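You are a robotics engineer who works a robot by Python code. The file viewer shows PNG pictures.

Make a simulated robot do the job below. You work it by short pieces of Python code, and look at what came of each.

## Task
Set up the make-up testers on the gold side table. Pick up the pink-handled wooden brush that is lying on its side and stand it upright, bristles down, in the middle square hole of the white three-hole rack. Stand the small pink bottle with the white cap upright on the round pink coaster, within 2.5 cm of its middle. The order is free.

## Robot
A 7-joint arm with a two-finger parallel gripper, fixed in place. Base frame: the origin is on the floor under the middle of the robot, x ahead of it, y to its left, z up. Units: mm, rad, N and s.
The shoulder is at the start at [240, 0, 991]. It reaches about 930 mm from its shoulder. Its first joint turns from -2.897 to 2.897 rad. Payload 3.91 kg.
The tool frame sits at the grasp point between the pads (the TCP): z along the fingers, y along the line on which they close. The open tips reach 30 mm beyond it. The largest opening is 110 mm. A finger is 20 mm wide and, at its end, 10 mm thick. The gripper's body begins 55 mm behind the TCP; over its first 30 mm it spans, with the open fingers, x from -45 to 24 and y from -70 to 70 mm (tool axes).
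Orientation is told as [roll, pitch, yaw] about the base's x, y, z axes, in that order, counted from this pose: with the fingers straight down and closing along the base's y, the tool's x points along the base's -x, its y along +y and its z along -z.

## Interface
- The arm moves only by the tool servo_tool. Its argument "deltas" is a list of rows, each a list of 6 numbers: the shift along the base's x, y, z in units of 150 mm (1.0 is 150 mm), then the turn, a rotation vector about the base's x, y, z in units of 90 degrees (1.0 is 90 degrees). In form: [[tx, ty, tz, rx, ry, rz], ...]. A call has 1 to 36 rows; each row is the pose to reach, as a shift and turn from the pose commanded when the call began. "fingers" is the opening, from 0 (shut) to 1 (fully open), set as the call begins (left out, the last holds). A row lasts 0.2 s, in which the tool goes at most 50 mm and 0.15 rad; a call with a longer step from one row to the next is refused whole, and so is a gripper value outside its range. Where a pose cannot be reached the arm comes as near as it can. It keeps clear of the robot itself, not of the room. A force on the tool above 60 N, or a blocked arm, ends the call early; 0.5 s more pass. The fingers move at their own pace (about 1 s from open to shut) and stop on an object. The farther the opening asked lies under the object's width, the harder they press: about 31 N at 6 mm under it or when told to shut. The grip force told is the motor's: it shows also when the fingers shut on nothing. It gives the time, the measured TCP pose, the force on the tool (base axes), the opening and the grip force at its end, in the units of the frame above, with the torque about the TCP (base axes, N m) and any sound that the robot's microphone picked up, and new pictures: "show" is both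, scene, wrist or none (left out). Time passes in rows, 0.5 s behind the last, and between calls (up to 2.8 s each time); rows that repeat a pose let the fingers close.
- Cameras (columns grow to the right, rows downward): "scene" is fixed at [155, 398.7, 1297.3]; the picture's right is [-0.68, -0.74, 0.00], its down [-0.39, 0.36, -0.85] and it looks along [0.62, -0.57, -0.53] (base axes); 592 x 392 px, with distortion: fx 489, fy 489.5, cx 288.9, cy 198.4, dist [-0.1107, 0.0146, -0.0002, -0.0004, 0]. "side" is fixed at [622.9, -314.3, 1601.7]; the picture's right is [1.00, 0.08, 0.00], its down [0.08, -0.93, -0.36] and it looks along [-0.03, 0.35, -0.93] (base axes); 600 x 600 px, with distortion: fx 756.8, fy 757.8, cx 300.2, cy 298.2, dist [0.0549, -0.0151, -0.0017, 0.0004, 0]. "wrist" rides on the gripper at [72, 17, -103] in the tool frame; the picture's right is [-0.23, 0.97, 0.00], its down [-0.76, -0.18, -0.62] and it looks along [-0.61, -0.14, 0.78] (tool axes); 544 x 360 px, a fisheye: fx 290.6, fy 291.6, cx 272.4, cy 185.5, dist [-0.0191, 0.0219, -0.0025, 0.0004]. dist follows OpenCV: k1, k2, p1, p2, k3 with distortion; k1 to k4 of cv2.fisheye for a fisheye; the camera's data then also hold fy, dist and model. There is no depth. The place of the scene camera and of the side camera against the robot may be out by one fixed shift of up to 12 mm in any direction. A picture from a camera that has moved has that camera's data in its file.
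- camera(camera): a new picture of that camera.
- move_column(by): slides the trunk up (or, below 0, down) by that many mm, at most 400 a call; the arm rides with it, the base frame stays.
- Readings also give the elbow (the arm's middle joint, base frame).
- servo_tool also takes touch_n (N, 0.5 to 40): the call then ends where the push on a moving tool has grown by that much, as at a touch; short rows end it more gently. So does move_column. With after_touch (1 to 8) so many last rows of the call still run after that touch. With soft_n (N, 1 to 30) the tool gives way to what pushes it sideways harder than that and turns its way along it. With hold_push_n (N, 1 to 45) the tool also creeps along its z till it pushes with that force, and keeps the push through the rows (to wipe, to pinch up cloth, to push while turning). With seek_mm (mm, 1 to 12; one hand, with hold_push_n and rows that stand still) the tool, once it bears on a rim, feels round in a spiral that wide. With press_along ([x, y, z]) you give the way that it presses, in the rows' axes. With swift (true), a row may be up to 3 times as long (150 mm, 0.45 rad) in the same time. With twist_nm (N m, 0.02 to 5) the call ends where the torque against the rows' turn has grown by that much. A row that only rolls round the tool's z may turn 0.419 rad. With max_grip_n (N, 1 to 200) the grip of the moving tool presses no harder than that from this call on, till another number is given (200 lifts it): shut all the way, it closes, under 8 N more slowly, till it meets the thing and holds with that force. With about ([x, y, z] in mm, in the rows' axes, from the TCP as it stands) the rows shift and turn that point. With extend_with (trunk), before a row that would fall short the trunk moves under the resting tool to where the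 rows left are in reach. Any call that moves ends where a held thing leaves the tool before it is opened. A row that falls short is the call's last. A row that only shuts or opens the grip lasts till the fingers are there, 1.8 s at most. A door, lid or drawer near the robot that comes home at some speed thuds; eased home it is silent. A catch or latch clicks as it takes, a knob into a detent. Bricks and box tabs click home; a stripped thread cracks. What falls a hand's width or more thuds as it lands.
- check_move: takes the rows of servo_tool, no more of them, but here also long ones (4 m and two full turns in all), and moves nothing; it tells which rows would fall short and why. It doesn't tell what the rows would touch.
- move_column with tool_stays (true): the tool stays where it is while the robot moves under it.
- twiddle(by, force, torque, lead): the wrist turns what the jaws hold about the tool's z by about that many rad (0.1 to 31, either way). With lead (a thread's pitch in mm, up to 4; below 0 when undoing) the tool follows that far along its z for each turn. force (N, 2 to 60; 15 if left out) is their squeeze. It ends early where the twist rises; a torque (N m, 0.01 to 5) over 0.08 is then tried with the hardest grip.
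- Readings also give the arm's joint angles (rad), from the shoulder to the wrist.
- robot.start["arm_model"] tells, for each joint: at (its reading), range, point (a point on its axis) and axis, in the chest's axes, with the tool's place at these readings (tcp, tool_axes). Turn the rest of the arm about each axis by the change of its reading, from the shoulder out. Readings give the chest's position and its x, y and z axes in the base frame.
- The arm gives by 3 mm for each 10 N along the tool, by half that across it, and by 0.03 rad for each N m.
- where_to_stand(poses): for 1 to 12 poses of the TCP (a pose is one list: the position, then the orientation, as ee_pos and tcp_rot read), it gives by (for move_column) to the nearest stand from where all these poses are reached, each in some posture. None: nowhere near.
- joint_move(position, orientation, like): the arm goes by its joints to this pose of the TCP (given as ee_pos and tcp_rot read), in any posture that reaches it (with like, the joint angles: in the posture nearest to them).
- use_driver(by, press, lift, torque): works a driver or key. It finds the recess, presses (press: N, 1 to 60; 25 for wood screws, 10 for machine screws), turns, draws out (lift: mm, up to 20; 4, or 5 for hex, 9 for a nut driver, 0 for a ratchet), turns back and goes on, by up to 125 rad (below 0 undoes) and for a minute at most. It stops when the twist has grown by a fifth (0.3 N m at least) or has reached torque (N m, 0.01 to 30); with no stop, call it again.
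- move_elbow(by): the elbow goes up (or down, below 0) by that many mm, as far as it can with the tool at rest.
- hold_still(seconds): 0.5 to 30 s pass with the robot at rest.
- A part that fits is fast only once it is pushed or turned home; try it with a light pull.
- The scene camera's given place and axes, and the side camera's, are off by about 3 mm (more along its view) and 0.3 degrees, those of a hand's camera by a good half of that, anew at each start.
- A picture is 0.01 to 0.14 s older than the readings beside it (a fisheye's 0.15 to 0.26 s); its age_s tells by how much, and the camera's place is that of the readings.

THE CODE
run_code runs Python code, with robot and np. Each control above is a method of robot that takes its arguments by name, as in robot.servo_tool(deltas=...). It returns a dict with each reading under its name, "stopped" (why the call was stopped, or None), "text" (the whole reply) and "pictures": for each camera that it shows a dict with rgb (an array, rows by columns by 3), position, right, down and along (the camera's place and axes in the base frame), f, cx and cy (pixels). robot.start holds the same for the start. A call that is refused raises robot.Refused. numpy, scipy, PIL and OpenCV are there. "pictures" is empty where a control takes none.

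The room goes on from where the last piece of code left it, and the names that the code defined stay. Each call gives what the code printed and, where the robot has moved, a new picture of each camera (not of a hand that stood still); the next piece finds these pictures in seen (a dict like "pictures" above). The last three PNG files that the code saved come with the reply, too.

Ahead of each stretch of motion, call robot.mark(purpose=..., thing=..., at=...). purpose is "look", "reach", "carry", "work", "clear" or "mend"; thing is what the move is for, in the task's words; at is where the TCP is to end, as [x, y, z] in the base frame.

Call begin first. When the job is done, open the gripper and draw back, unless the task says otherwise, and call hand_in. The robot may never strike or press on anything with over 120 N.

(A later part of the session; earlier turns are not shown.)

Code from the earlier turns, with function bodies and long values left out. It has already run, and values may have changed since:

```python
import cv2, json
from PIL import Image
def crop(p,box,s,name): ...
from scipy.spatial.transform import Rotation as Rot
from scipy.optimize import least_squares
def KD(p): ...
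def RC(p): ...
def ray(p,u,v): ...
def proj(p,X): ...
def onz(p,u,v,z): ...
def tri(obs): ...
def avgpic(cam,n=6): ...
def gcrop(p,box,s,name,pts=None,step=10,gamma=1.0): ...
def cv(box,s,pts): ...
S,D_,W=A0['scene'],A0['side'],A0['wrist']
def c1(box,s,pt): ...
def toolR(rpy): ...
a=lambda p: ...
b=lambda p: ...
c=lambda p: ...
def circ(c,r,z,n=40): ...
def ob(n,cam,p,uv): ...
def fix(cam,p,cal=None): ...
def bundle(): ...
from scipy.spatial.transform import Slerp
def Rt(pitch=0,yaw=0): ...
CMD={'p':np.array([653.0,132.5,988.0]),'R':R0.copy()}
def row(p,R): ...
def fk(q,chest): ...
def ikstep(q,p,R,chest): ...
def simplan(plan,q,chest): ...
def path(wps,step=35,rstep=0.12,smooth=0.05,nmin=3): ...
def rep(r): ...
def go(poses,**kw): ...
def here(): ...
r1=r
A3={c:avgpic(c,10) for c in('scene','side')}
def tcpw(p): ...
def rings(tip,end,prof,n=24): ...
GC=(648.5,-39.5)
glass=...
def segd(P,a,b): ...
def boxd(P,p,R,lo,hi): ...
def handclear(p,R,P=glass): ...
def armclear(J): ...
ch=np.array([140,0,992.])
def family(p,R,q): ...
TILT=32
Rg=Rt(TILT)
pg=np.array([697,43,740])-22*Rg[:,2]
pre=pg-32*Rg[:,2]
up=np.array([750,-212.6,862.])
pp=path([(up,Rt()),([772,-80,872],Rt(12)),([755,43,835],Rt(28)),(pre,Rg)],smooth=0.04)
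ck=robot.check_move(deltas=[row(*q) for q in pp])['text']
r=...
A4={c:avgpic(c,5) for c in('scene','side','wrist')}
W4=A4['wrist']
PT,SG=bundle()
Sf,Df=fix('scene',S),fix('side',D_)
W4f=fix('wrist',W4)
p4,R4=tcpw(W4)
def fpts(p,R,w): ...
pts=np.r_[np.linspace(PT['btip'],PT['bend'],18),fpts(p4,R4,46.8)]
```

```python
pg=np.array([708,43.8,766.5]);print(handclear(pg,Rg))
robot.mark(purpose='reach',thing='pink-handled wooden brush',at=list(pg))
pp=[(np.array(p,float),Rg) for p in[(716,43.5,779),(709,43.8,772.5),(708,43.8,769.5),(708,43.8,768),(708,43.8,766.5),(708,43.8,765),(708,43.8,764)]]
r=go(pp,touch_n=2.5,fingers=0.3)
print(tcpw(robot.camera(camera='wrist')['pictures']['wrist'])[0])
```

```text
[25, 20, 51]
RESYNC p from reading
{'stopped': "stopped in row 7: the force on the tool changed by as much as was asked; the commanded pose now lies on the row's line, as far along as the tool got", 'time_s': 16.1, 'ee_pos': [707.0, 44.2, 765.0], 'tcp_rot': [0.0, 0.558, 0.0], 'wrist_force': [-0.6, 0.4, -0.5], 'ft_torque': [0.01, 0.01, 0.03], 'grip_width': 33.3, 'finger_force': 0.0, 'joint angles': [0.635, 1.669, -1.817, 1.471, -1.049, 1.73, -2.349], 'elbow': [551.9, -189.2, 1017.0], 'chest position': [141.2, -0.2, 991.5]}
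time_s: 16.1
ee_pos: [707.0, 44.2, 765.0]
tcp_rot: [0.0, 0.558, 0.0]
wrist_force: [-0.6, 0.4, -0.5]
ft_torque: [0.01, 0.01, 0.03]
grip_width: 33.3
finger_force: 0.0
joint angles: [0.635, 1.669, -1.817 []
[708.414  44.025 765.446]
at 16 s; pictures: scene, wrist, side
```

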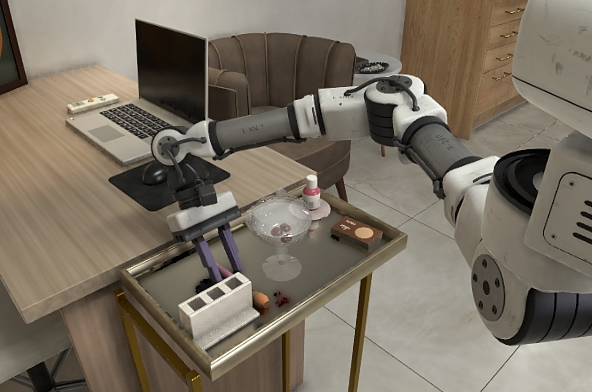

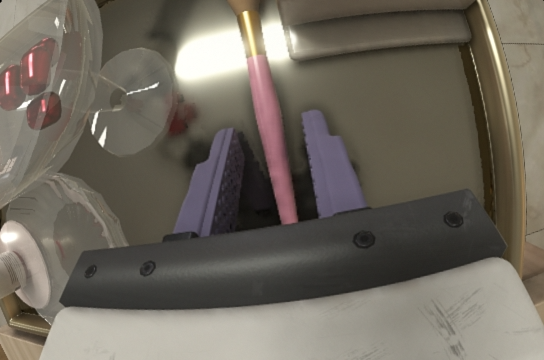

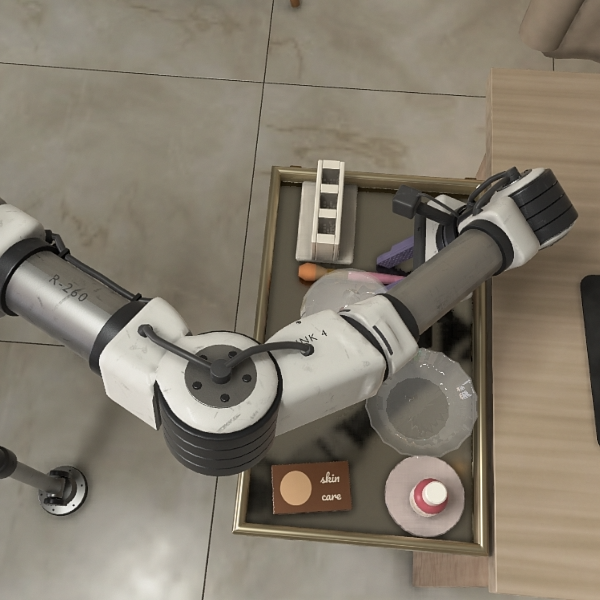

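```python
W5=avgpic('wrist',3)
CMD['p']=np.array([708.2,43.9,765.4])
r=go([(CMD['p']+[0,0,0.3],Rg)],fingers=0,max_grip_n=200)
W6=avgpic('wrist',3);p6,R6=tcpw(W6);print(p6)
tipT=R6.T@(PT['btip']-[0,0,1]-p6);endT=R6.T@(PT['bend']-[0,0,1]-p6);print(tipT,endT)
axT=(tipT-endT)/np.linalg.norm(tipT-endT);ang=np.degrees(np.arctan2(axT[0],axT[2]));print('brush angle to tool z',ang)
hole=np.mean([PT['h%d'%i] for i in range(12)],0);print(hole)
pts=np.linspace(PT['btip'],PT['bend'],18)
gcrop(W5,(180,0,370,235),4,'a.png',proj(fix('wrist',W5),pts))
gcrop(W6,(180,0,370,235),4,'b.png',proj(fix('wrist',W6),pts))
def handpts(p,R):
    o=[]
    for lo,hi in(((-10,-20,-55),(10,20,30)),((-24,-58,-110),(24,58,-55)),((62,3,-128),(95,35,-93))):
        o.append([p+R@np.array([x,y,z]) for x in(lo[0],hi[0]) for y in(lo[1],hi[1]) for z in(lo[2],hi[2])])
    return o
ims=[]
for yaw in(-25,-35,-50):
    Re=Rt(-ang,yaw);pe=hole+[0,0,15]-Re@tipT
    im=cv2.resize(A3['scene']['rgb'],None,fx=2,fy=2)
    for bx in handpts(pe,Re): cv2.polylines(im,[cv2.convexHull((2*proj(Sf,bx)).astype(np.int32))],True,(0,255,0),1)
    cv2.polylines(im,[(2*proj(Sf,[pe+Re@tipT,pe+Re@endT])).astype(np.int32)],False,(255,0,255),3)
    cv2.polylines(im,[(2*proj(Sf,[pe-Re[:,2]*110,pe-Re[:,2]*205])).astype(np.int32)],False,(0,255,255),3)
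    ims.append(im[150:750,200:650])
    pp=path([([708,40,845],Rg),([690,85,925],Rt(-5,yaw*.4)),(pe+[0,0,18],Re),(pe,Re)],smooth=0.04)
    print(yaw,pe,len(pp),robot.check_move(deltas=[row(*q) for q in pp+[(pe-[0,0,75],Re)]])['text'])
Image.fromarray(np.hstack(ims)).save('c.png')
```

```text
{'stopped': None, 'time_s': 16.8, 'ee_pos': [707.0, 44.2, 765.0], 'tcp_rot': [0.0, 0.558, 0.0], 'wrist_force': [0.6, -0.3, 0.4], 'ft_torque': [0.02, -0.01, -0.01], 'grip_width': 10.9, 'finger_force': 31.1, 'joint angles': [0.635, 1.669, -1.817, 1.471, -1.049, 1.73, -2.349], 'elbow': [551.9, -189.2, 1017.0], 'chest position': [141.2, -0.2, 991.5]}
 []
[708.421  43.93  765.446]
[93.078  0.94  80.051] [-55.288  -0.039  -3.92 ]
brush angle to tool z 60.49133637529056
[616.967 116.365 796.162]
-25 [594.981 125.58  931.596] 19 every row is in reach
-35 [596.916 129.258 931.596] 20 every row is in reach
-50 [600.936 134.008 931.596] 20 would fall short: row 18, 19, 20 (row 18: joint 2, 6 at its end (1 is at the shoulder); short by 5.0 mm and 0.052 rad; another posture of the arm reaches the last pose; with extend_with the robot looks for a place from which the rows are in reach)
at 17 s; pictures: scene, wrist, side, a.png, b.png, c.png
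```

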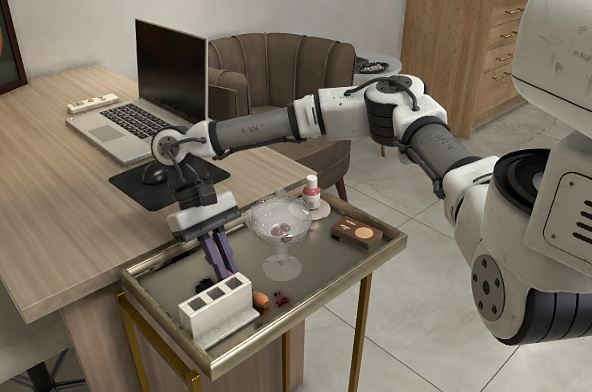

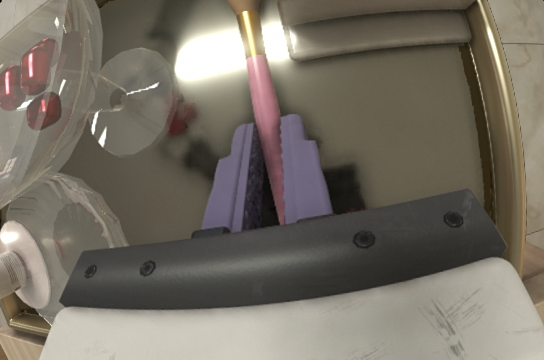

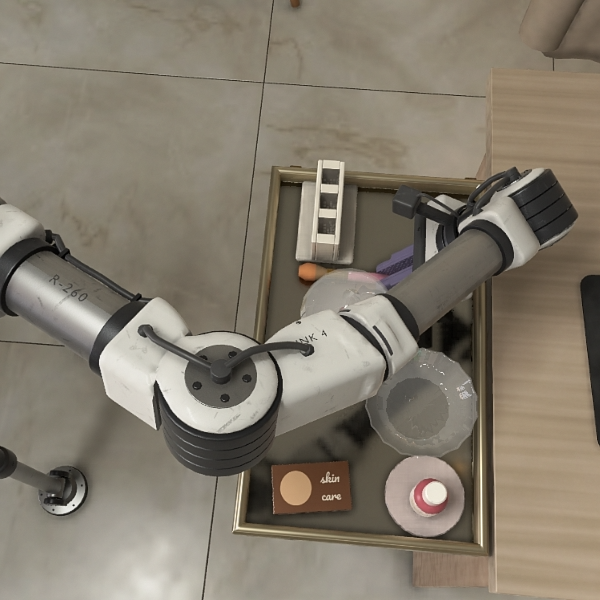

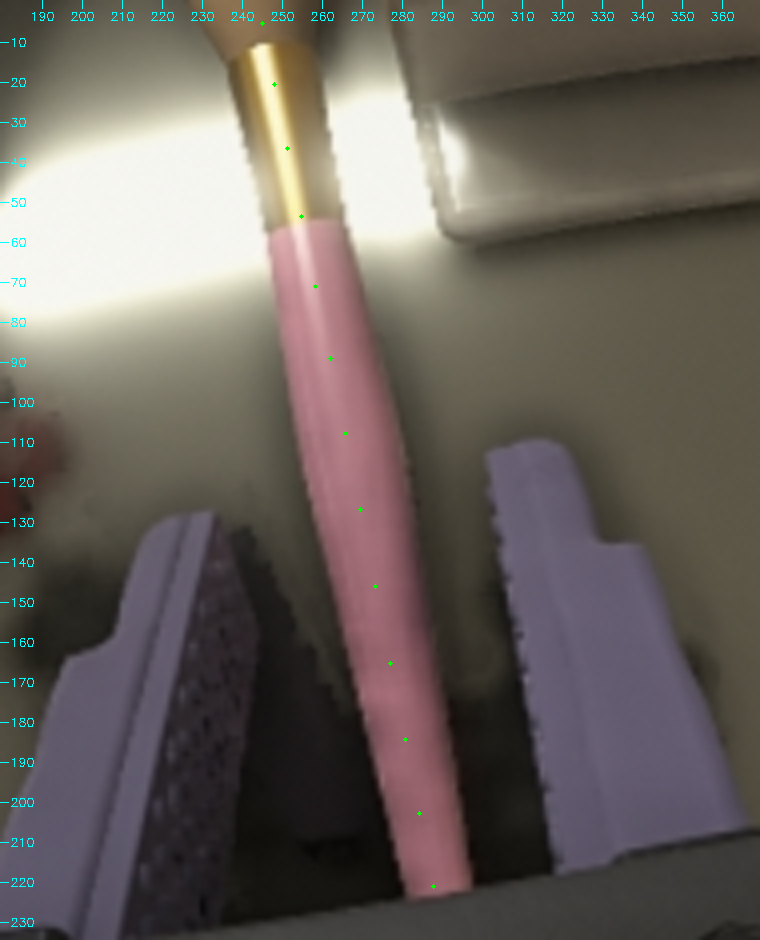

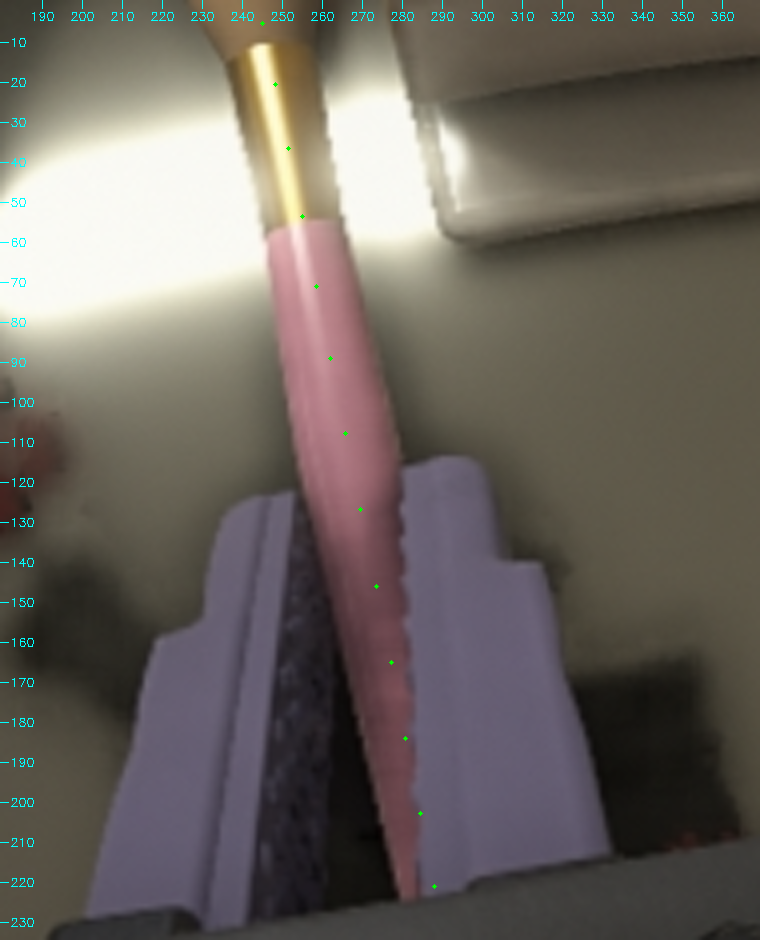

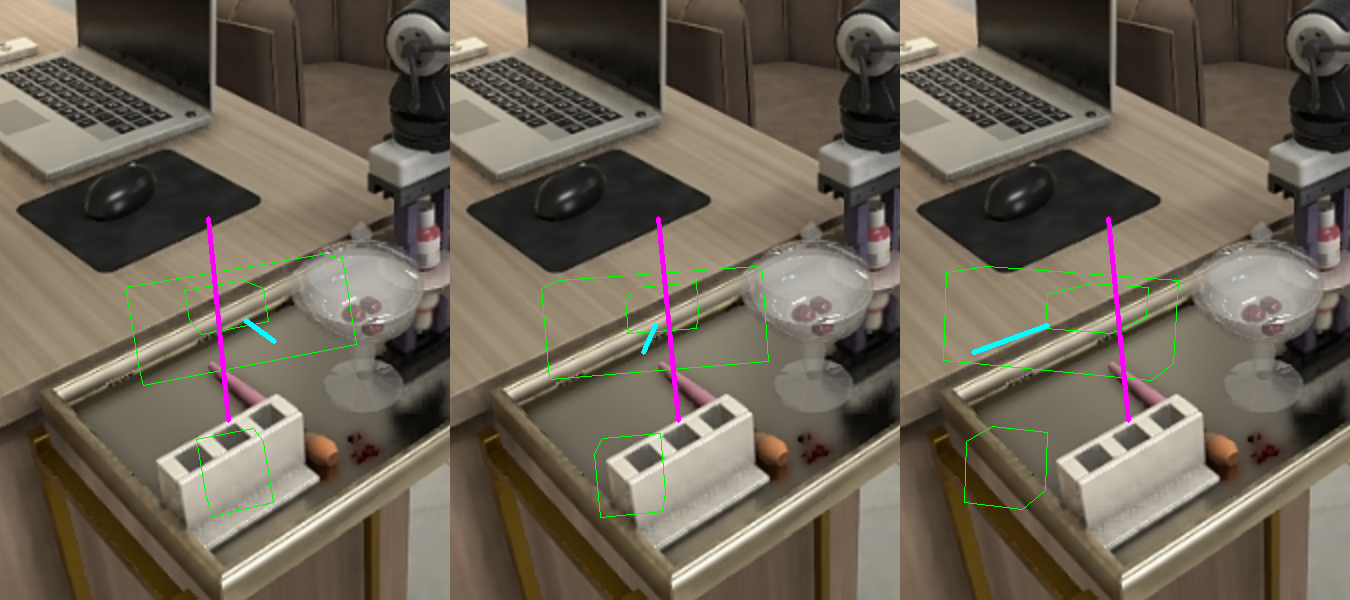

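```python
def ik2(p,R,q2,q0):
    def e(x):
        q=np.insert(x,1,q2);a_,b_,_=fk(q,ch);return np.r_[(p-a_)/300,Rot.from_matrix(R@b_.T).as_rotvec()]
    s=least_squares(e,np.delete(q0,1));return np.insert(s.x,1,q2),s.cost
for yaw in(-28,-35,-42):
    Re=Rt(-ang,yaw);pe=hole+[0,0,15]-Re@tipT
    for dz in(0,-70):
        for q2 in(1.9,2.1):
            q,cst=ik2(pe+[0,0,dz],Re,q2,np.array([.3,2.1,-1.9,2.4,-1.8,1.7,-.8]));print(yaw,dz,q.round(2),round(cst,6),fk(q,ch)[2][3].round())
rack=np.array([[hole[0]+x,hole[1]+y,z] for x in(-16,0,16) for y in np.linspace(-56,56,29) for z in np.linspace(735,796,16)])
yaw=-38;Re=Rt(-ang,yaw);pe=hole+[0,0,15]-Re@tipT
pp=path([([712,39,850],Rg),([695,85,925],Rt(-5,yaw*.4)),(pe+[0,0,18],Re),(pe,Re)],smooth=0.035,step=30,rstep=0.11)
prof=[(0,5.5),(10,11),(21,9.5),(34,5),(60,5.3),(95,7),(170,3.3)]
from scipy.spatial import cKDTree
for p,R in pp:
    B=rings(p+R@tipT,p+R@endT,prof);print(p.round(),(p+R@tipT).round(),round(cKDTree(rack).query(B)[0].min()),round(cKDTree(glass).query(B)[0].min()),handclear(p,R))
print(robot.check_move(deltas=[row(*q) for q in pp+[(pe-[0,0,75],Re)]])['text'])
```

```text
-28 0 [ 0.47  1.9  -1.53  2.51 -2.01  2.17 -0.77] 0.0 [ 560. -121. 1110.]
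-28 0 [ 0.47  2.1  -1.59  2.51 -1.9   1.99 -0.68] 0.0 [ 534. -109. 1173.]
-28 -70 [ 0.38  1.9  -1.8   2.51 -2.11  2.08 -0.6 ] 0.0 [ 571.  -96. 1101.]
-28 -70 [ 0.32  2.1  -1.89  2.51 -2.    1.9  -0.5 ] 0.0 [ 551.  -68. 1164.]
-35 0 [ 0.41  1.9  -1.55  2.43 -1.93  2.23 -0.67] 0.0 [ 567. -102. 1109.]
-35 0 [ 0.4   2.1  -1.63  2.43 -1.82  2.04 -0.6 ] 0.0 [ 541.  -90. 1172.]
-35 -70 [ 0.33  1.9  -1.8   2.44 -2.01  2.12 -0.51] 0.0 [ 576.  -78. 1101.]
-35 -70 [ 0.26  2.1  -1.91  2.44 -1.89  1.93 -0.43] 0.0 [ 554.  -51. 1164.]
-42 0 [ 0.36  1.9  -1.58  2.36 -1.85  2.28 -0.58] 0.0 [ 571.  -87. 1108.]
-42 0 [ 0.35  2.1  -1.66  2.36 -1.73  2.09 -0.52] 0.0 [ 546.  -74. 1171.]
-42 -70 [ 0.29  1.9  -1.81  2.36 -1.9   2.15 -0.43] 0.0 [ 579.  -64. 1100.]
-42 -70 [ 0.22  2.1  -1.93  2.36 -1.79  1.95 -0.37] 0.0 [ 557.  -36. 1163.]
[709.  43. 780.] [587.  44. 761.] 7 48 [32, 20, 60]
[710.  41. 808.] [589.  42. 790.] 7 41 [20, 31, 77]
[711.  41. 835.] [590.  42. 816.] 16 29 [9, 48, 96]
[710.  43. 854.] [590.  47. 830.] 26 27 [6, 60, 108]
[708.  50. 867.] [591.  57. 831.] 25 35 [15, 65, 117]
[706.  57. 879.] [593.  68. 831.] 27 44 [21, 67, 125]
[703.  63. 890.] [596.  78. 832.] 29 54 [30, 72, 135]
[700.  70. 901.] [600.  88. 833.] 31 64 [40, 81, 145]
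[698.  77. 912.] [605.  98. 834.] 33 74 [51, 90, 157]
[694.  84. 922.] [610. 107. 835.] 35 82 [61, 100, 167]
[686.  89. 927.] [611. 111. 832.] 32 86 [66, 107, 177]
[677.  94. 930.] [611. 114. 828.] 28 89 [70, 114, 184]
[667.  98. 932.] [611. 116. 824.] 25 92 [74, 122, 190]
[657. 103. 935.] [612. 118. 821.] 22 93 [79, 131, 197]
[647. 107. 937.] [613. 119. 820.] 21 95 [84, 141, 205]
[638. 112. 940.] [614. 119. 819.] 21 96 [90, 152, 211]
[628. 116. 942.] [615. 119. 820.] 22 96 [96, 164, 218]
[618. 121. 944.] [616. 119. 822.] 25 97 [103, 174, 224]
[608. 125. 946.] [617. 118. 824.] 28 96 [110, 183, 231]
[602. 128. 943.] [619. 116. 823.] 27 94 [112, 186, 233]
[599. 130. 936.] [618. 116. 816.] 20 95 [110, 184, 232]
[598. 130. 932.] [617. 116. 811.] 15 96 [108, 183, 231]
every row is in reach
at 17 s; pictures: scene, wrist, side
```

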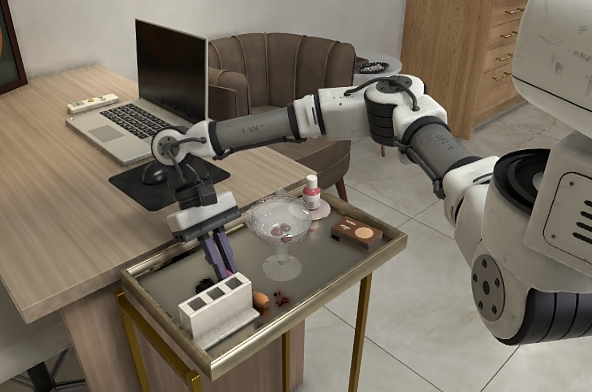

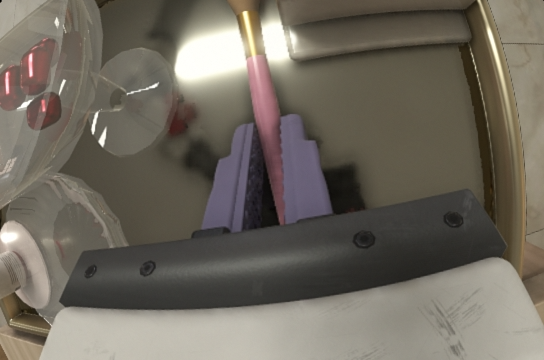

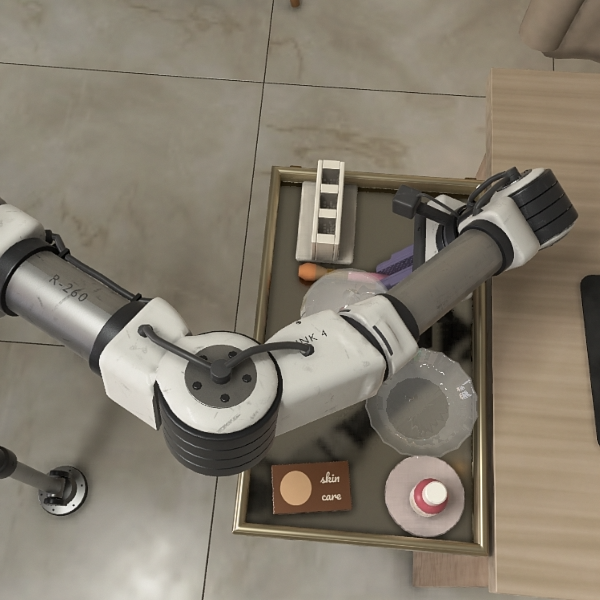

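```python
def segseg(a,b,c,d):
    return segd(np.linspace(a,b,300),c,d)
def occl(q,T):
    p,R,J=fk(q,ch);f=(J[5]-J[4])/np.linalg.norm(J[5]-J[4]);o=[]
    for C in(Sf['position'],Df['position']):
        m=min(segseg(C,T,*sg[:2])-sg[2] for sg in((J[1],J[3],45),(J[3],J[3]+.01,68),(J[3],J[4]+30*f,52),(J[4],J[5],30),(J[5],J[5]+.01,55),(J[5],p-110*R[:,2],40),(p+R@[80,19,-112],p+R@[80,19,-112.1],22)))
        o.append(round(min(m,boxd(np.linspace(C,T,300),p,R,(-24,-58,-110),(24,58,-55)))))
    return o
for tz in(0,100,170):
  ch=np.array([140,0,992.+tz])
  for yaw,q0 in((-20,None),(-35,None),(-50,None),(-60,None),(-70,None)):
    Re=Rt(-ang,yaw);pe=hole+[0,0,12]-Re@tipT
    for dz in(0,-70):
        for q2 in(1.8,2.05):
            q,cst=ik2(pe+[0,0,dz],Re,q2,np.array([.3,2.1,-1.9,2.4,-1.8,1.7,-.8]));print(tz,yaw,dz,q.round(2),round(cst,6),fk(q,ch)[2][3].round(),occl(q,hole+[0,0,15]))
```

```text
0 -20 0 [ 0.54  1.8  -1.49  2.59 -2.17  2.16 -0.94] 0.0 [ 559. -149. 1077.] [-4, 35]
0 -20 0 [ 0.55  2.05 -1.55  2.59 -2.03  1.95 -0.8 ] 0.0 [ 530. -137. 1159.] [-4, 36]
0 -20 -70 [ 0.47  1.8  -1.77  2.59 -2.31  2.09 -0.78] 0.0 [ 569. -130. 1067.] [-15, 28]
0 -20 -70 [ 0.41  2.05 -1.87  2.59 -2.17  1.89 -0.61] 0.0 [ 551.  -97. 1149.] [-15, 4]
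0 -35 0 [ 0.4   1.8  -1.53  2.43 -2.    2.32 -0.72] 0.0 [ 576. -105. 1075.] [-24, 6]
0 -35 0 [ 0.4   2.05 -1.62  2.43 -1.85  2.09 -0.61] 0.0 [ 549.  -93. 1156.] [-24, 4]
0 -35 -70 [ 0.35  1.8  -1.77  2.44 -2.08  2.21 -0.56] 0.0 [ 583.  -88. 1067.] [-32, -2]
0 -35 -70 [ 0.28  2.05 -1.89  2.44 -1.92  1.97 -0.44] 0.0 [ 561.  -57. 1148.] [-32, -10]
0 -50 0 [ 0.31  1.8  -1.56  2.27 -1.82  2.41 -0.5 ] 0.0 [ 584.  -75. 1074.] [18, -15]
0 -50 0 [ 0.3   2.05 -1.69  2.27 -1.67  2.17 -0.44] 0.0 [ 557.  -61. 1154.] [18, -6]
0 -50 -70 [ 0.27  1.8  -1.78  2.27 -1.86  2.27 -0.37] 0.0 [ 589.  -59. 1067.] [-3, -25]
0 -50 -70 [ 0.19  2.05 -1.93  2.27 -1.71  2.02 -0.31] 0.0 [ 566.  -28. 1147.] [-3, -5]
0 -60 0 [ 0.27  1.8  -1.59  2.16 -1.7   2.45 -0.35] 0.0 [ 587.  -61. 1073.] [20, -25]
0 -60 0 [ 0.25  2.05 -1.73  2.16 -1.55  2.2  -0.34] 0.0 [ 561.  -46. 1153.] [20, -6]
0 -60 -70 [ 0.23  1.8  -1.79  2.16 -1.73  2.3  -0.26] 0.0 [ 591.  -46. 1066.] [0, -34]
0 -60 -70 [ 0.14  2.05 -1.96  2.16 -1.57  2.03 -0.23] 0.0 [ 567.  -15. 1146.] [0, 1]
0 -70 0 [ 0.24  1.8  -1.61  2.05 -1.57  2.48 -0.22] 0.0 [ 589.  -51. 1073.] [25, -32]
0 -70 0 [ 0.21  2.05 -1.77  2.05 -1.44  2.22 -0.24] 0.0 [ 563.  -34. 1152.] [25, -4]
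0 -70 -70 [ 0.2   1.8  -1.8   2.05 -1.6   2.31 -0.15] 0.0 [ 592.  -37. 1066.] [0, -39]
0 -70 -70 [ 0.11  2.05 -2.    2.05 -1.45  2.05 -0.16] 0.0 [ 568.   -4. 1145.] [0, 7]
100 -20 0 [ 0.43  1.8  -1.89  2.57 -2.37  2.05 -0.71] 0.0 [ 575. -117. 1163.] [-4, -11]
100 -20 0 [ 0.33  2.05 -2.01  2.57 -2.21  1.85 -0.51] 0.0 [ 559.  -74. 1245.] [-4, 4]
100 -20 -70 [ 0.29  1.8  -2.17  2.5  -2.45  1.97 -0.51] 0.0 [ 589.  -74. 1154.] [-15, -38]
100 -20 -70 [ 0.07  2.05 -2.36  2.5  -2.28  1.74 -0.27] 0.0 [ 572.    2. 1236.] [-15, 45]
100 -35 0 [ 0.31  1.8  -1.88  2.42 -2.11  2.16 -0.5 ] 0.0 [ 586.  -76. 1163.] [-24, -36]
100 -35 0 [ 0.21  2.05 -2.02  2.42 -1.95  1.92 -0.36] 0.0 [ 566.  -36. 1245.] [-24, 23]
100 -35 -70 [ 0.19  1.8  -2.13  2.36 -2.16  2.02 -0.34] 0.0 [ 594.  -36. 1156.] [-32, -28]
100 -35 -70 [-0.02  2.05 -2.33  2.36 -1.98  1.74 -0.18] 0.0 [ 570.   32. 1236.] [-32, 71]
100 -50 0 [ 0.23  1.8  -1.88  2.26 -1.88  2.21 -0.32] 0.0 [ 591.  -49. 1163.] [18, -31]
100 -50 0 [ 0.12  2.05 -2.04  2.26 -1.72  1.95 -0.25] 0.0 [ 568.   -9. 1244.] [18, 42]
100 -50 -70 [ 0.12  1.8  -2.11  2.2  -1.91  2.04 -0.2 ] 0.0 [ 596.  -13. 1156.] [-3, -11]
100 -50 -70 [-0.08  2.05 -2.34  2.2  -1.72  1.74 -0.12] 0.0 [ 568.   52. 1236.] [-3, 88]
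100 -60 0 [ 0.2   1.8  -1.88  2.15 -1.74  2.23 -0.22] 0.0 [ 593.  -36. 1163.] [20, -24]
100 -60 0 [ 0.08  2.05 -2.07  2.15 -1.58  1.96 -0.19] 0.0 [ 569.    4. 1243.] [20, 52]
100 -60 -70 [ 0.09  1.8  -2.1   2.09 -1.76  2.05 -0.13] 0.0 [ 596.   -2. 1156.] [0, -2]
100 -60 -70 [-0.12  2.05 -2.36  2.09 -1.57  1.73 -0.1 ] 0.0 [ 566.   63. 1236.] [0, 95]
100 -70 0 [ 0.17  1.8  -1.89  2.04 -1.62  2.23 -0.12] 0.0 [ 594.  -27. 1163.] [25, -18]
100 -70 0 [ 0.05  2.05 -2.1   2.04 -1.45  1.96 -0.14] 0.0 [ 569.   14. 1242.] [25, 59]
100 -70 -70 [ 0.07  1.8  -2.11  1.98 -1.63  2.05 -0.07] 0.0 [ 596.    6. 1156.] [0, 5]
100 -70 -70 [-0.15  2.05 -2.39  1.98 -1.42  1.73 -0.08] 0.0 [ 564.   72. 1235.] [0, 97]
170 -20 0 [ 0.29  1.8  -2.17  2.5  -2.45  1.97 -0.51] 0.0 [ 589.  -74. 1224.] [-4, -24]
170 -20 0 [ 0.07  2.05 -2.36  2.5  -2.28  1.74 -0.27] 0.0 [ 572.    2. 1306.] [-4, 77]
170 -20 -70 [ 0.07  1.8  -2.45  2.38 -2.45  1.84 -0.28] 0.0 [ 597.   -3. 1217.] [-15, 25]
170 -20 -70 [-0.39  2.05 -2.81  2.38 -2.22  1.47  0.07] 0.0 [ 545.  139. 1298.] [-15, 77]
170 -35 0 [ 0.19  1.8  -2.13  2.36 -2.16  2.02 -0.34] 0.0 [ 594.  -36. 1226.] [-24, 1]
170 -35 0 [-0.02  2.05 -2.33  2.36 -1.98  1.74 -0.18] 0.0 [ 570.   32. 1306.] [-24, 103]
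170 -35 -70 [-0.    1.8  -2.39  2.25 -2.15  1.85 -0.16] 0.0 [ 596.   25. 1219.] [-32, 50]
170 -35 -70 [-0.41  2.05 -2.75  2.25 -1.92  1.44  0.04] 0.0 [ 542.  145. 1299.] [-32, 86]
170 -50 0 [ 0.12  1.8  -2.11  2.2  -1.91  2.04 -0.2 ] 0.0 [ 596.  -13. 1226.] [18, 21]
170 -50 0 [-0.08  2.05 -2.34  2.2  -1.72  1.74 -0.12] 0.0 [ 568.   52. 1306.] [18, 119]
170 -50 -70 [-0.05  1.8  -2.35  2.1  -1.89  1.84 -0.09] 0.0 [ 594.   44. 1220.] [-3, 66]
170 -50 -70 [-0.44  2.05 -2.75  2.1  -1.63  1.4  -0.  ] 0.0 [ 536.  156. 1299.] [-3, 92]
170 -60 0 [ 0.09  1.8  -2.1   2.09 -1.76  2.05 -0.13] 0.0 [ 596.   -2. 1226.] [20, 31]
170 -60 0 [-0.12  2.05 -2.36  2.09 -1.57  1.73 -0.1 ] 0.0 [ 566.   63. 1306.] [20, 125]
170 -60 -70 [-0.08  1.8  -2.35  2.   -1.74  1.83 -0.05] 0.0 [ 593.   52. 1220.] [0, 74]
170 -60 -70 [-0.48  2.05 -2.79  2.   -1.44  1.38 -0.04] 0.0 [ 531.  166. 1299.] [0, 95]
170 -70 0 [ 0.07  1.8  -2.11  1.98 -1.63  2.05 -0.07] 0.0 [ 596.    6. 1226.] [25, 37]
170 -70 0 [-0.15  2.05 -2.39  1.98 -1.42  1.73 -0.08] 0.0 [ 564.   72. 1305.] [25, 129]
170 -70 -70 [-0.09  1.8  -2.35  1.89 -1.6   1.82 -0.02] 0.0 [ 592.   59. 1220.] [0, 80]
170 -70 -70 [-0.54  2.05 -2.87  1.89 -1.24  1.34 -0.09] 0.0 [ 523.  180. 1298.] [0, 97]
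at 17 s; pictures: none, as the robot has not moved
```

```python
yaw=-55;Re=Rt(-ang,yaw);pe=hole+[0,0,14]-Re@tipT
print('finger clearance on lift',min(boxd(glass,CMD['p']+[0,0,dz],Rg,(-12,-22,-55),(12,22,30)) for dz in range(0,161,10)),min(handclear(CMD['p']+[0,0,dz],Rg)[1] for dz in range(0,161,10)))
robot.mark(purpose='carry',thing='pink-handled wooden brush',at=list(pe))
r=robot.move_column(by=160);rep(r)
ch=np.array([140,0,r['chest position'][2]])
CMD['p']=CMD['p']+[0,0,160]
W7=avgpic('wrist',2);print(tcpw(W7)[0],CMD['p'])
if r['stopped'] is None and r['grip_width']>8 and np.linalg.norm(tcpw(W7)[0]-CMD['p'])<4:
    pp=path([([690,85,935],Rt(-3,yaw*.38)),(pe+[0,0,14],Re),(pe,Re)],smooth=0.035,step=30,rstep=0.115)
    cl=[]
    for p,R in pp:
        B=rings(p+R@tipT,p+R@endT,prof);cl.append([cKDTree(rack).query(B)[0].min(),cKDTree(glass).query(B)[0].min()]+handclear(p,R))
    print(np.min(cl,0))
    ck=robot.check_move(deltas=[row(*q) for q in pp+[(pe-[0,0,75],Re)]])['text'];print(ck)
    if ck.startswith('every') and np.min(cl)>12: r=go(pp)
```

```text
finger clearance on lift 17.479737720328625 19
{'stopped': 'the held thing left the tool; the commanded pose is now the measured one', 'time_s': 19.1, 'ee_pos': [709.5, 43.4, 900.3], 'tcp_rot': [0.0, 0.558, 0.0], 'wrist_force': [-0.4, 1.1, 0.2], 'ft_torque': [0.0, 0.03, 0.0], 'grip_width': 0.0, 'finger_force': 24.1, 'joint angles': [0.639, 1.677, -1.806, 1.473, -1.042, 1.742, -2.347], 'elbow': [549.3, -185.3, 1149.5], 'chest position': [140.0, 0.2, 1120.1]}
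time_s: 19.1
ee_pos: [709.5, 43.4, 900.3]
tcp_rot: [0.0, 0.558, 0.0]
wrist_force: [-0.4, 1.1, 0.2]
ft_torque: [0.0, 0.03, 0.0]
grip_width: 0.0
finger_force: 24.1
joint angles: [0.639, 1.677, -1.806, 1 []
[709.736  42.442 901.435] [708.2  43.9 925.7]
at 19 s; pictures: scene, wrist, side
```

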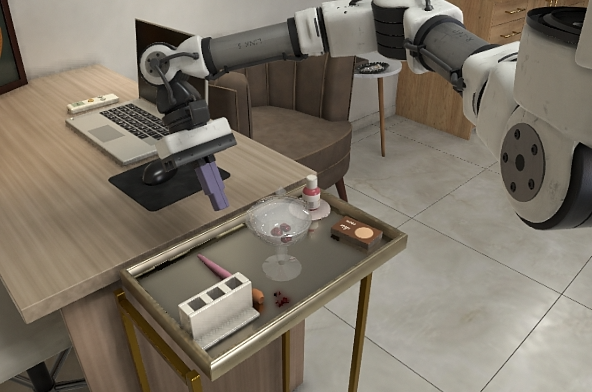

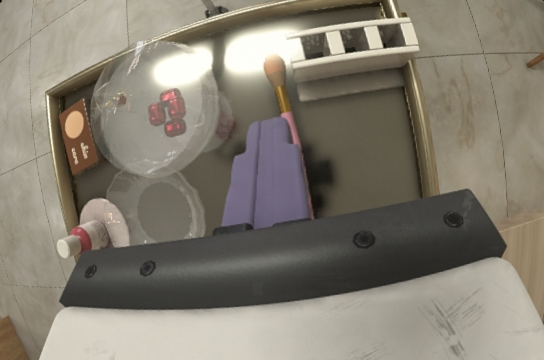

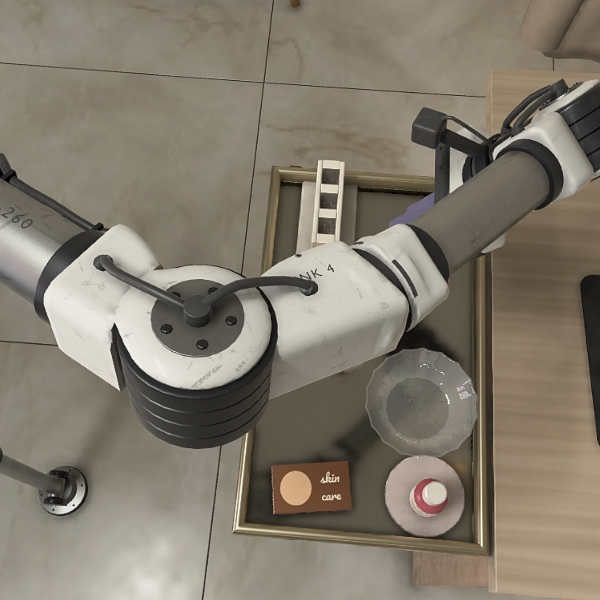

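```python
print(r['text'])
A7={c:avgpic(c,6) for c in('scene','side','wrist')};W7=A7['wrist'];W7f=fix('wrist',W7)
CMD['p']=tcpw(W7)[0];print(Rot.from_matrix(tcpw(W7)[1]@Rg.T).as_rotvec())
pts=np.r_[np.linspace(PT['btip'],PT['bend'],18),[PT['h%d'%i] for i in range(12)]]
gcrop(A7['scene'],(170,180,340,360),7,'a.png',proj(Sf,pts))
gcrop(W7,(220,0,430,230),5,'b.png',proj(W7f,pts))
gcrop(A7['scene'],(185,150,245,220),14,'c.png',proj(Sf,fpts(*tcpw(W7),0)))
```

```text
time_s: 19.1
ee_pos: [709.5, 43.4, 900.3]
tcp_rot: [0.0, 0.558, 0.0]
wrist_force: [-0.4, 1.1, 0.2]
ft_torque: [0.0, 0.03, 0.0]
grip_width: 0.0
finger_force: 24.1
joint angles: [0.639, 1.677, -1.806, 1.473, -1.042, 1.742, -2.347]
elbow: [549.3, -185.3, 1149.5]
trunk travel left (down, up): [-636.0, 46.0]
chest position: [140.0, 0.2, 1120.1]
chest axes: [[1.0, 0.0, -0.0006], [0.0, 1.0, 0.0001], [0.0006, -0.0001, 1.0]]
stopped: the held thing left the tool; the commanded pose is now the measured one
[-0.001  0.001  0.004]
at 19 s; pictures: a.png, b.png, c.png
```

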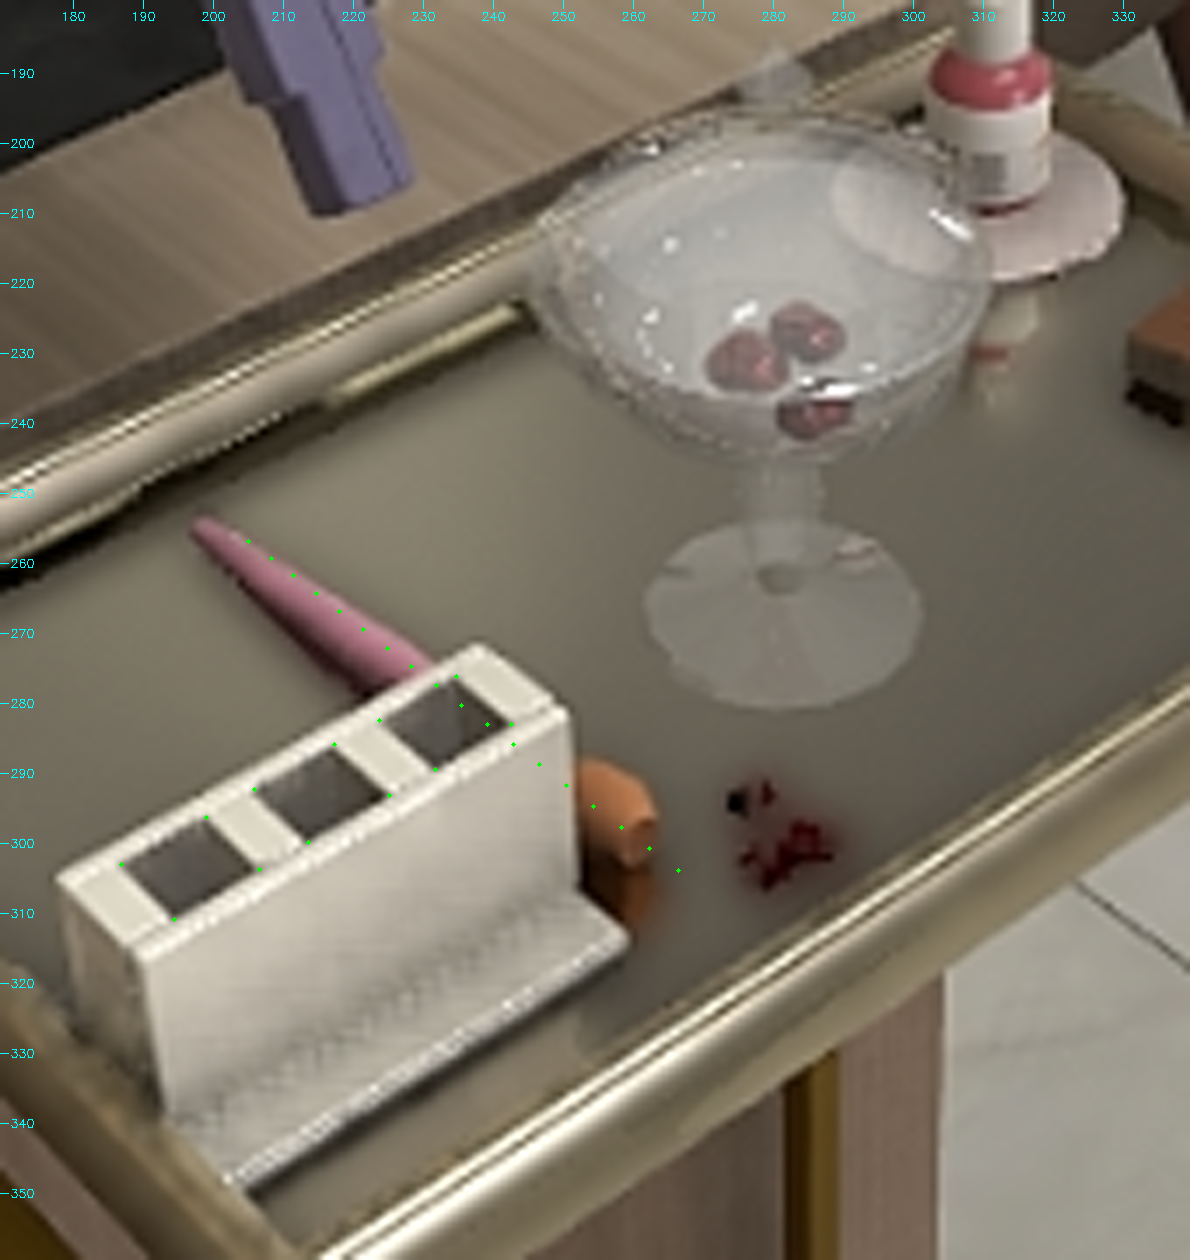

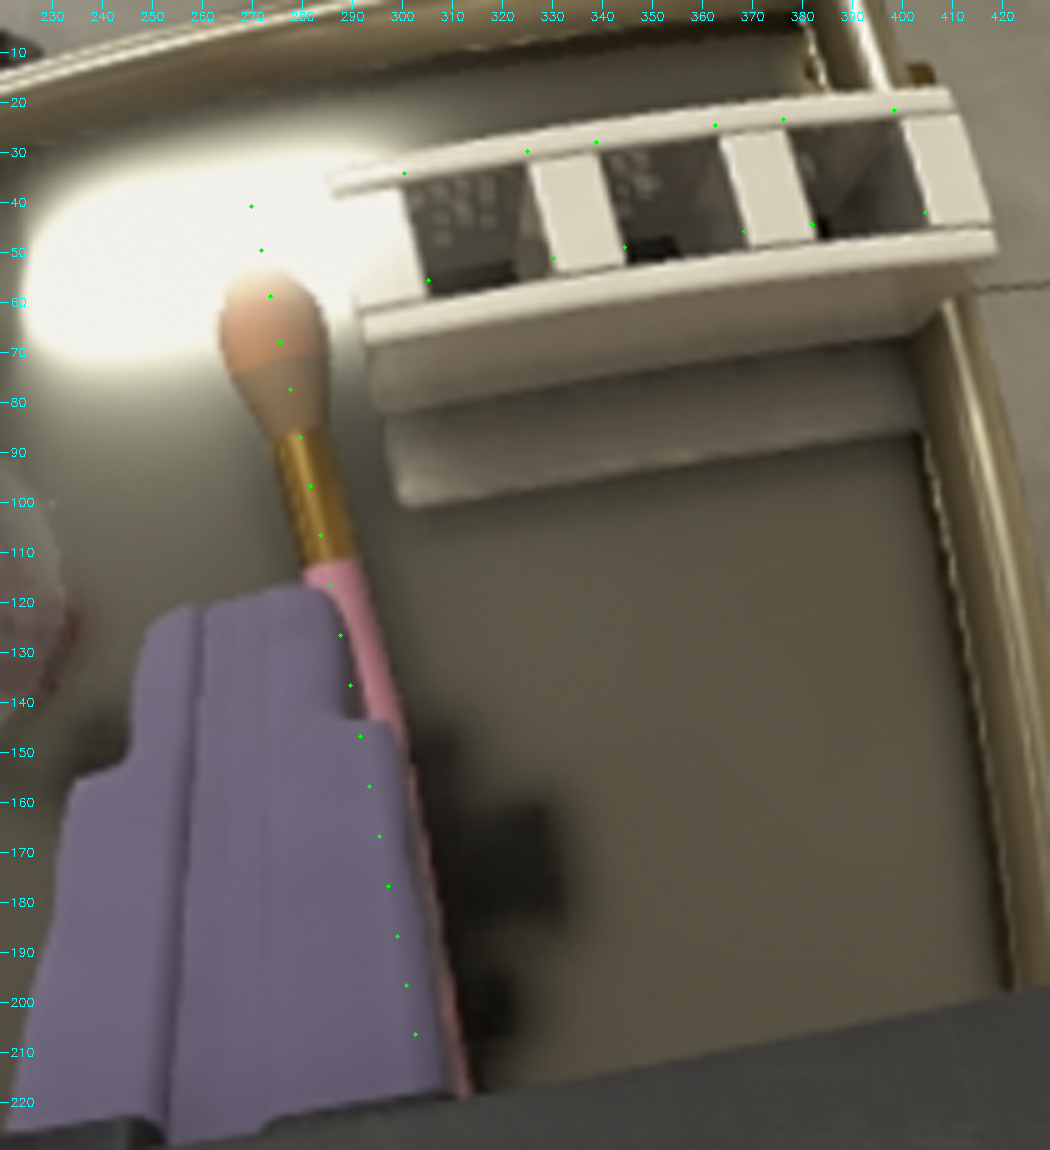

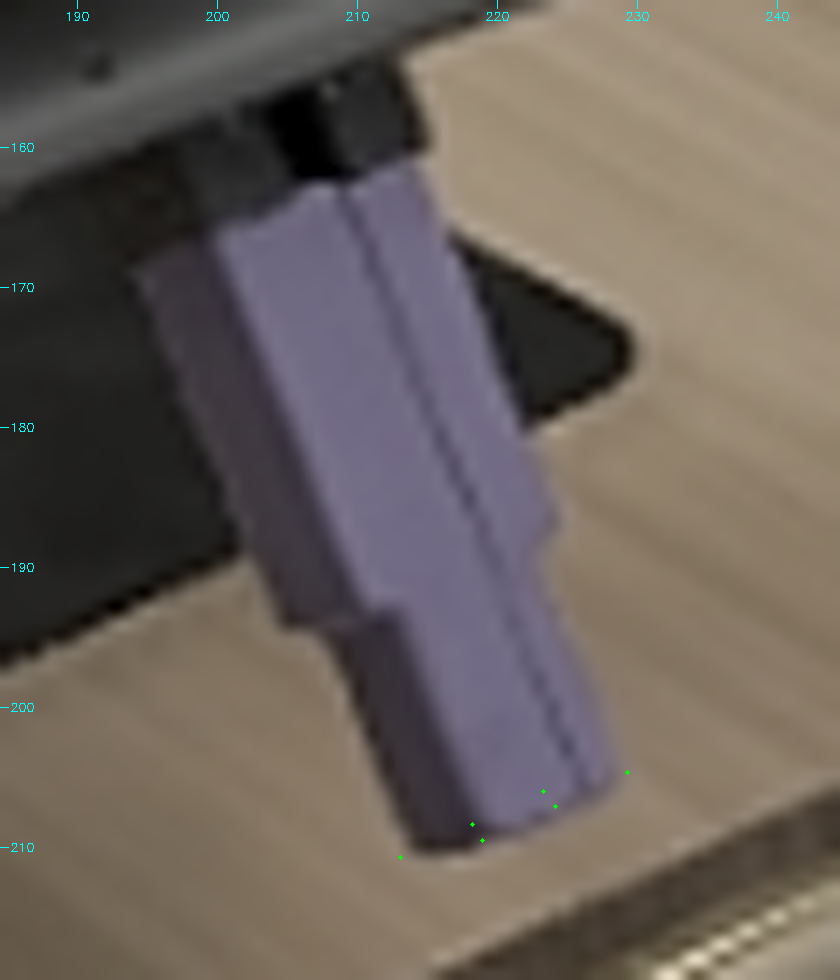

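```python
wr7=cv((220,0),5,[(933,226),(816,238),(786,128),(900,118),(749,247),(626,264),(597,151),(718,135),(556,273),(428,296),(402,187),(529,163)])
for i,uv in enumerate(wr7): ob('h%d'%i,'wrist',W7,uv)
PT,SG=bundle();Sf,Df=fix('scene',S),fix('side',D_);W7f=fix('wrist',W7)
hole=np.mean([PT['h%d'%i] for i in range(12)],0);print('hole',hole,PT['btip'],PT['bend'])
def unroll(p,tip,end,s0=-5,s1=178,w=16,k=8):
    ax=(end-tip)/np.linalg.norm(end-tip);e=np.cross(ax,tip-p['position']);e/=np.linalg.norm(e)
    ss,tt=np.meshgrid(np.arange(s0,s1,1/k),np.arange(-w,w,1/k));uv=proj(p,tip+ss.reshape(-1,1)*ax+tt.reshape(-1,1)*e).astype(np.float32)
    im=cv2.remap(p['rgb'],uv[:,0].reshape(ss.shape),uv[:,1].reshape(ss.shape),cv2.INTER_CUBIC)
    o=im.copy()
    for s in range(0,s1,10): cv2.putText(o,str(s),(int((s-s0)*k)-8,20),0,0.4,(0,255,255),1);cv2.line(o,(int((s-s0)*k),0),(int((s-s0)*k),8),(0,255,255),1);cv2.circle(o,(int((s-s0)*k),w*k),2,(0,255,0),-1)
    return im,o,e
u4,o4,_=unroll(fix('wrist',W4),PT['btip'],PT['bend']);u6,o6,_=unroll(fix('wrist',W6),PT['btip'],PT['bend']);u3,o3,_=unroll(fix('side',A3['side']),PT['btip'],PT['bend'])
red=u4[...,0].astype(float)-u4[...,1]
for s in range(70,170,5):
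    col=red[:,(s+5)*8];i=np.where(col>8+.4*(col.max()-8))[0];print(s,round((i[-1]-i[0]+1)/8,1),end=' | ')
end2=onz(Sf,*c1((170,180),7,(199,524)),PT['bend'][2]);tip2=onz(Sf,*c1((170,180),7,(640,842)),PT['btip'][2]);print('\n',tip2,end2,np.linalg.norm(tip2-end2))
u7,o7,_=unroll(W7f,tip2,end2)
Image.fromarray(np.vstack([o4,o6,o3,o7])).save('a.png')
```

```text
rms px 0.34735409710901405 shift [-1.536  0.692 -6.297]
{'scene': (array([-1.74 ,  0.359, -3.766]), array([ 0.211, -0.192,  0.012])), 'side': (array([ -1.596,   1.146, -10.519]), array([-0.066,  0.126, -0.112])), 'wrist': (array([ 0.048, -0.863,  1.682]), array([-0.312,  0.157,  0.092]))}
hole [617.728 116.367 792.824] [587.701  44.348 744.515] [757.461  44.    737.832]
70 10.8 | 75 11.2 | 80 11.8 | 85 12.4 | 90 12.4 | 95 12.2 | 100 11.8 | 105 11.4 | 110 11.0 | 115 10.6 | 120 10.5 | 125 9.9 | 130 9.5 | 135 9.1 | 140 8.9 | 145 8.5 | 150 8.1 | 155 7.9 | 160 7.2 | 165 7.1 | 
 [600.341  44.837 744.515] [771.933  49.937 737.832] 171.7984826574019
at 19 s; pictures: a.png
```

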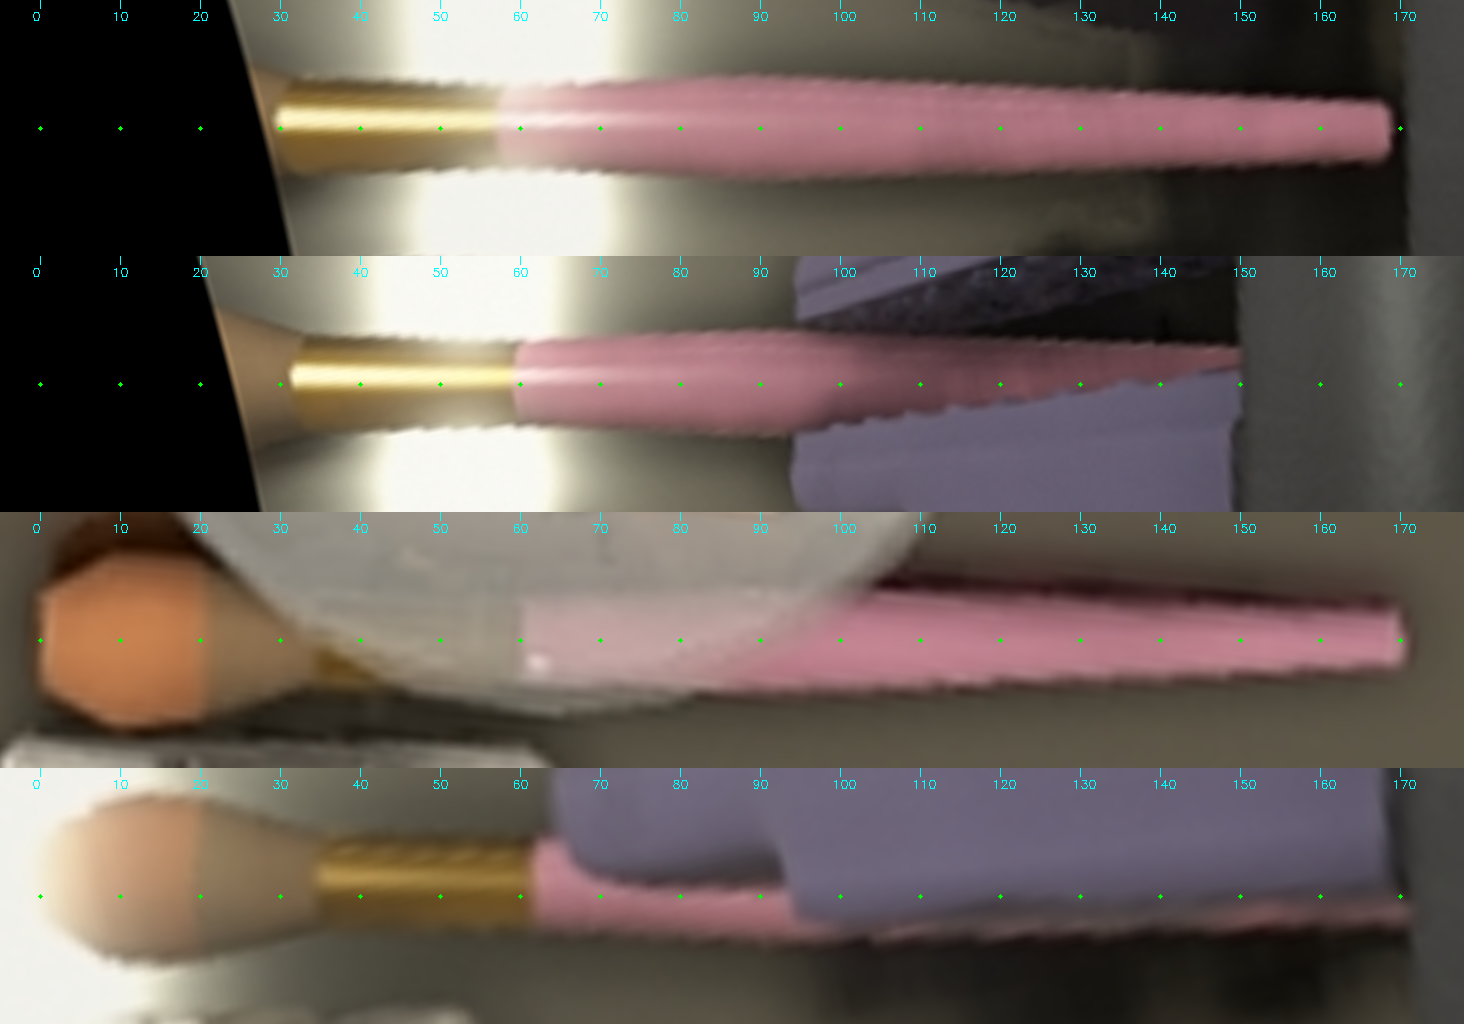

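```python
g5=cv2.cvtColor(W5['rgb'],cv2.COLOR_RGB2GRAY).astype(np.float32);g6=cv2.cvtColor(W6['rgb'],cv2.COLOR_RGB2GRAY).astype(np.float32)
print('shift on closing px',cv2.findTransformECC(g5[0:26,222:268],g6[0:26,222:268],np.eye(2,3,dtype=np.float32),cv2.MOTION_TRANSLATION)[1][:,2])
print('rail corner',tri([(Sf,141,152.9),(fix('wrist',W),470.5,189.5)])[0]-[653,132.5,988])
def handclear(p,R,P=glass): return [round(boxd(P,p,R,*bx)) for bx in(((-11,-31,-55),(11,31,30)),((-45,-56,-110),(24,56,-55)),((50,-5,-135),(100,42,-88)))]
CMD['p']=np.array([709.5,43.2,901.0]);CMD['R']=Rg
Rg2=Rt(30,2.0);pg=np.array([698.5,46.9,765.8]);pre=pg+[8,0.3,20]
pp=path([([722,49,850],Rg2),(pre,Rg2)],smooth=0.1,step=30)
for p,R in pp+[(pg,Rg2)]: print(p.round(),handclear(p,R))
ck=robot.check_move(deltas=[row(*q) for q in pp+[(pg,Rg2)]])['text'];print(ck)
if ck.startswith('every'):
    robot.mark(purpose='mend',thing='pink-handled wooden brush',at=list(pg))
    r=go(pp,fingers=0.28)
```

```text
shift on closing px [-0.232  0.008]
rail corner [-24.25   55.211  55.789]
[713.  45. 887.] [25, 88, 133]
[719.  48. 860.] [21, 74, 118]
[718.  48. 833.] [26, 56, 100]
[712.  48. 809.] [31, 36, 81]
[708.  47. 794.] [34, 28, 69]
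[706.  47. 786.] [36, 24, 64]
[698.  47. 766.] [28, 15, 48]
every row is in reach
{'stopped': None, 'time_s': 20.7, 'ee_pos': [703.8, 48.0, 785.6], 'tcp_rot': [0.0, 0.524, 0.034], 'wrist_force': [-0.3, -0.7, -0.7], 'ft_torque': [0.01, 0.01, -0.01], 'grip_width': 31.1, 'finger_force': 0.0, 'joint angles': [0.6, 1.513, -1.923, 1.424, -1.21, 1.595, -2.405], 'elbow': [558.9, -173.9, 1089.5], 'chest position': [139.7, 0.6, 1120.8]}
 []
at 21 s; pictures: scene, wrist, side
```

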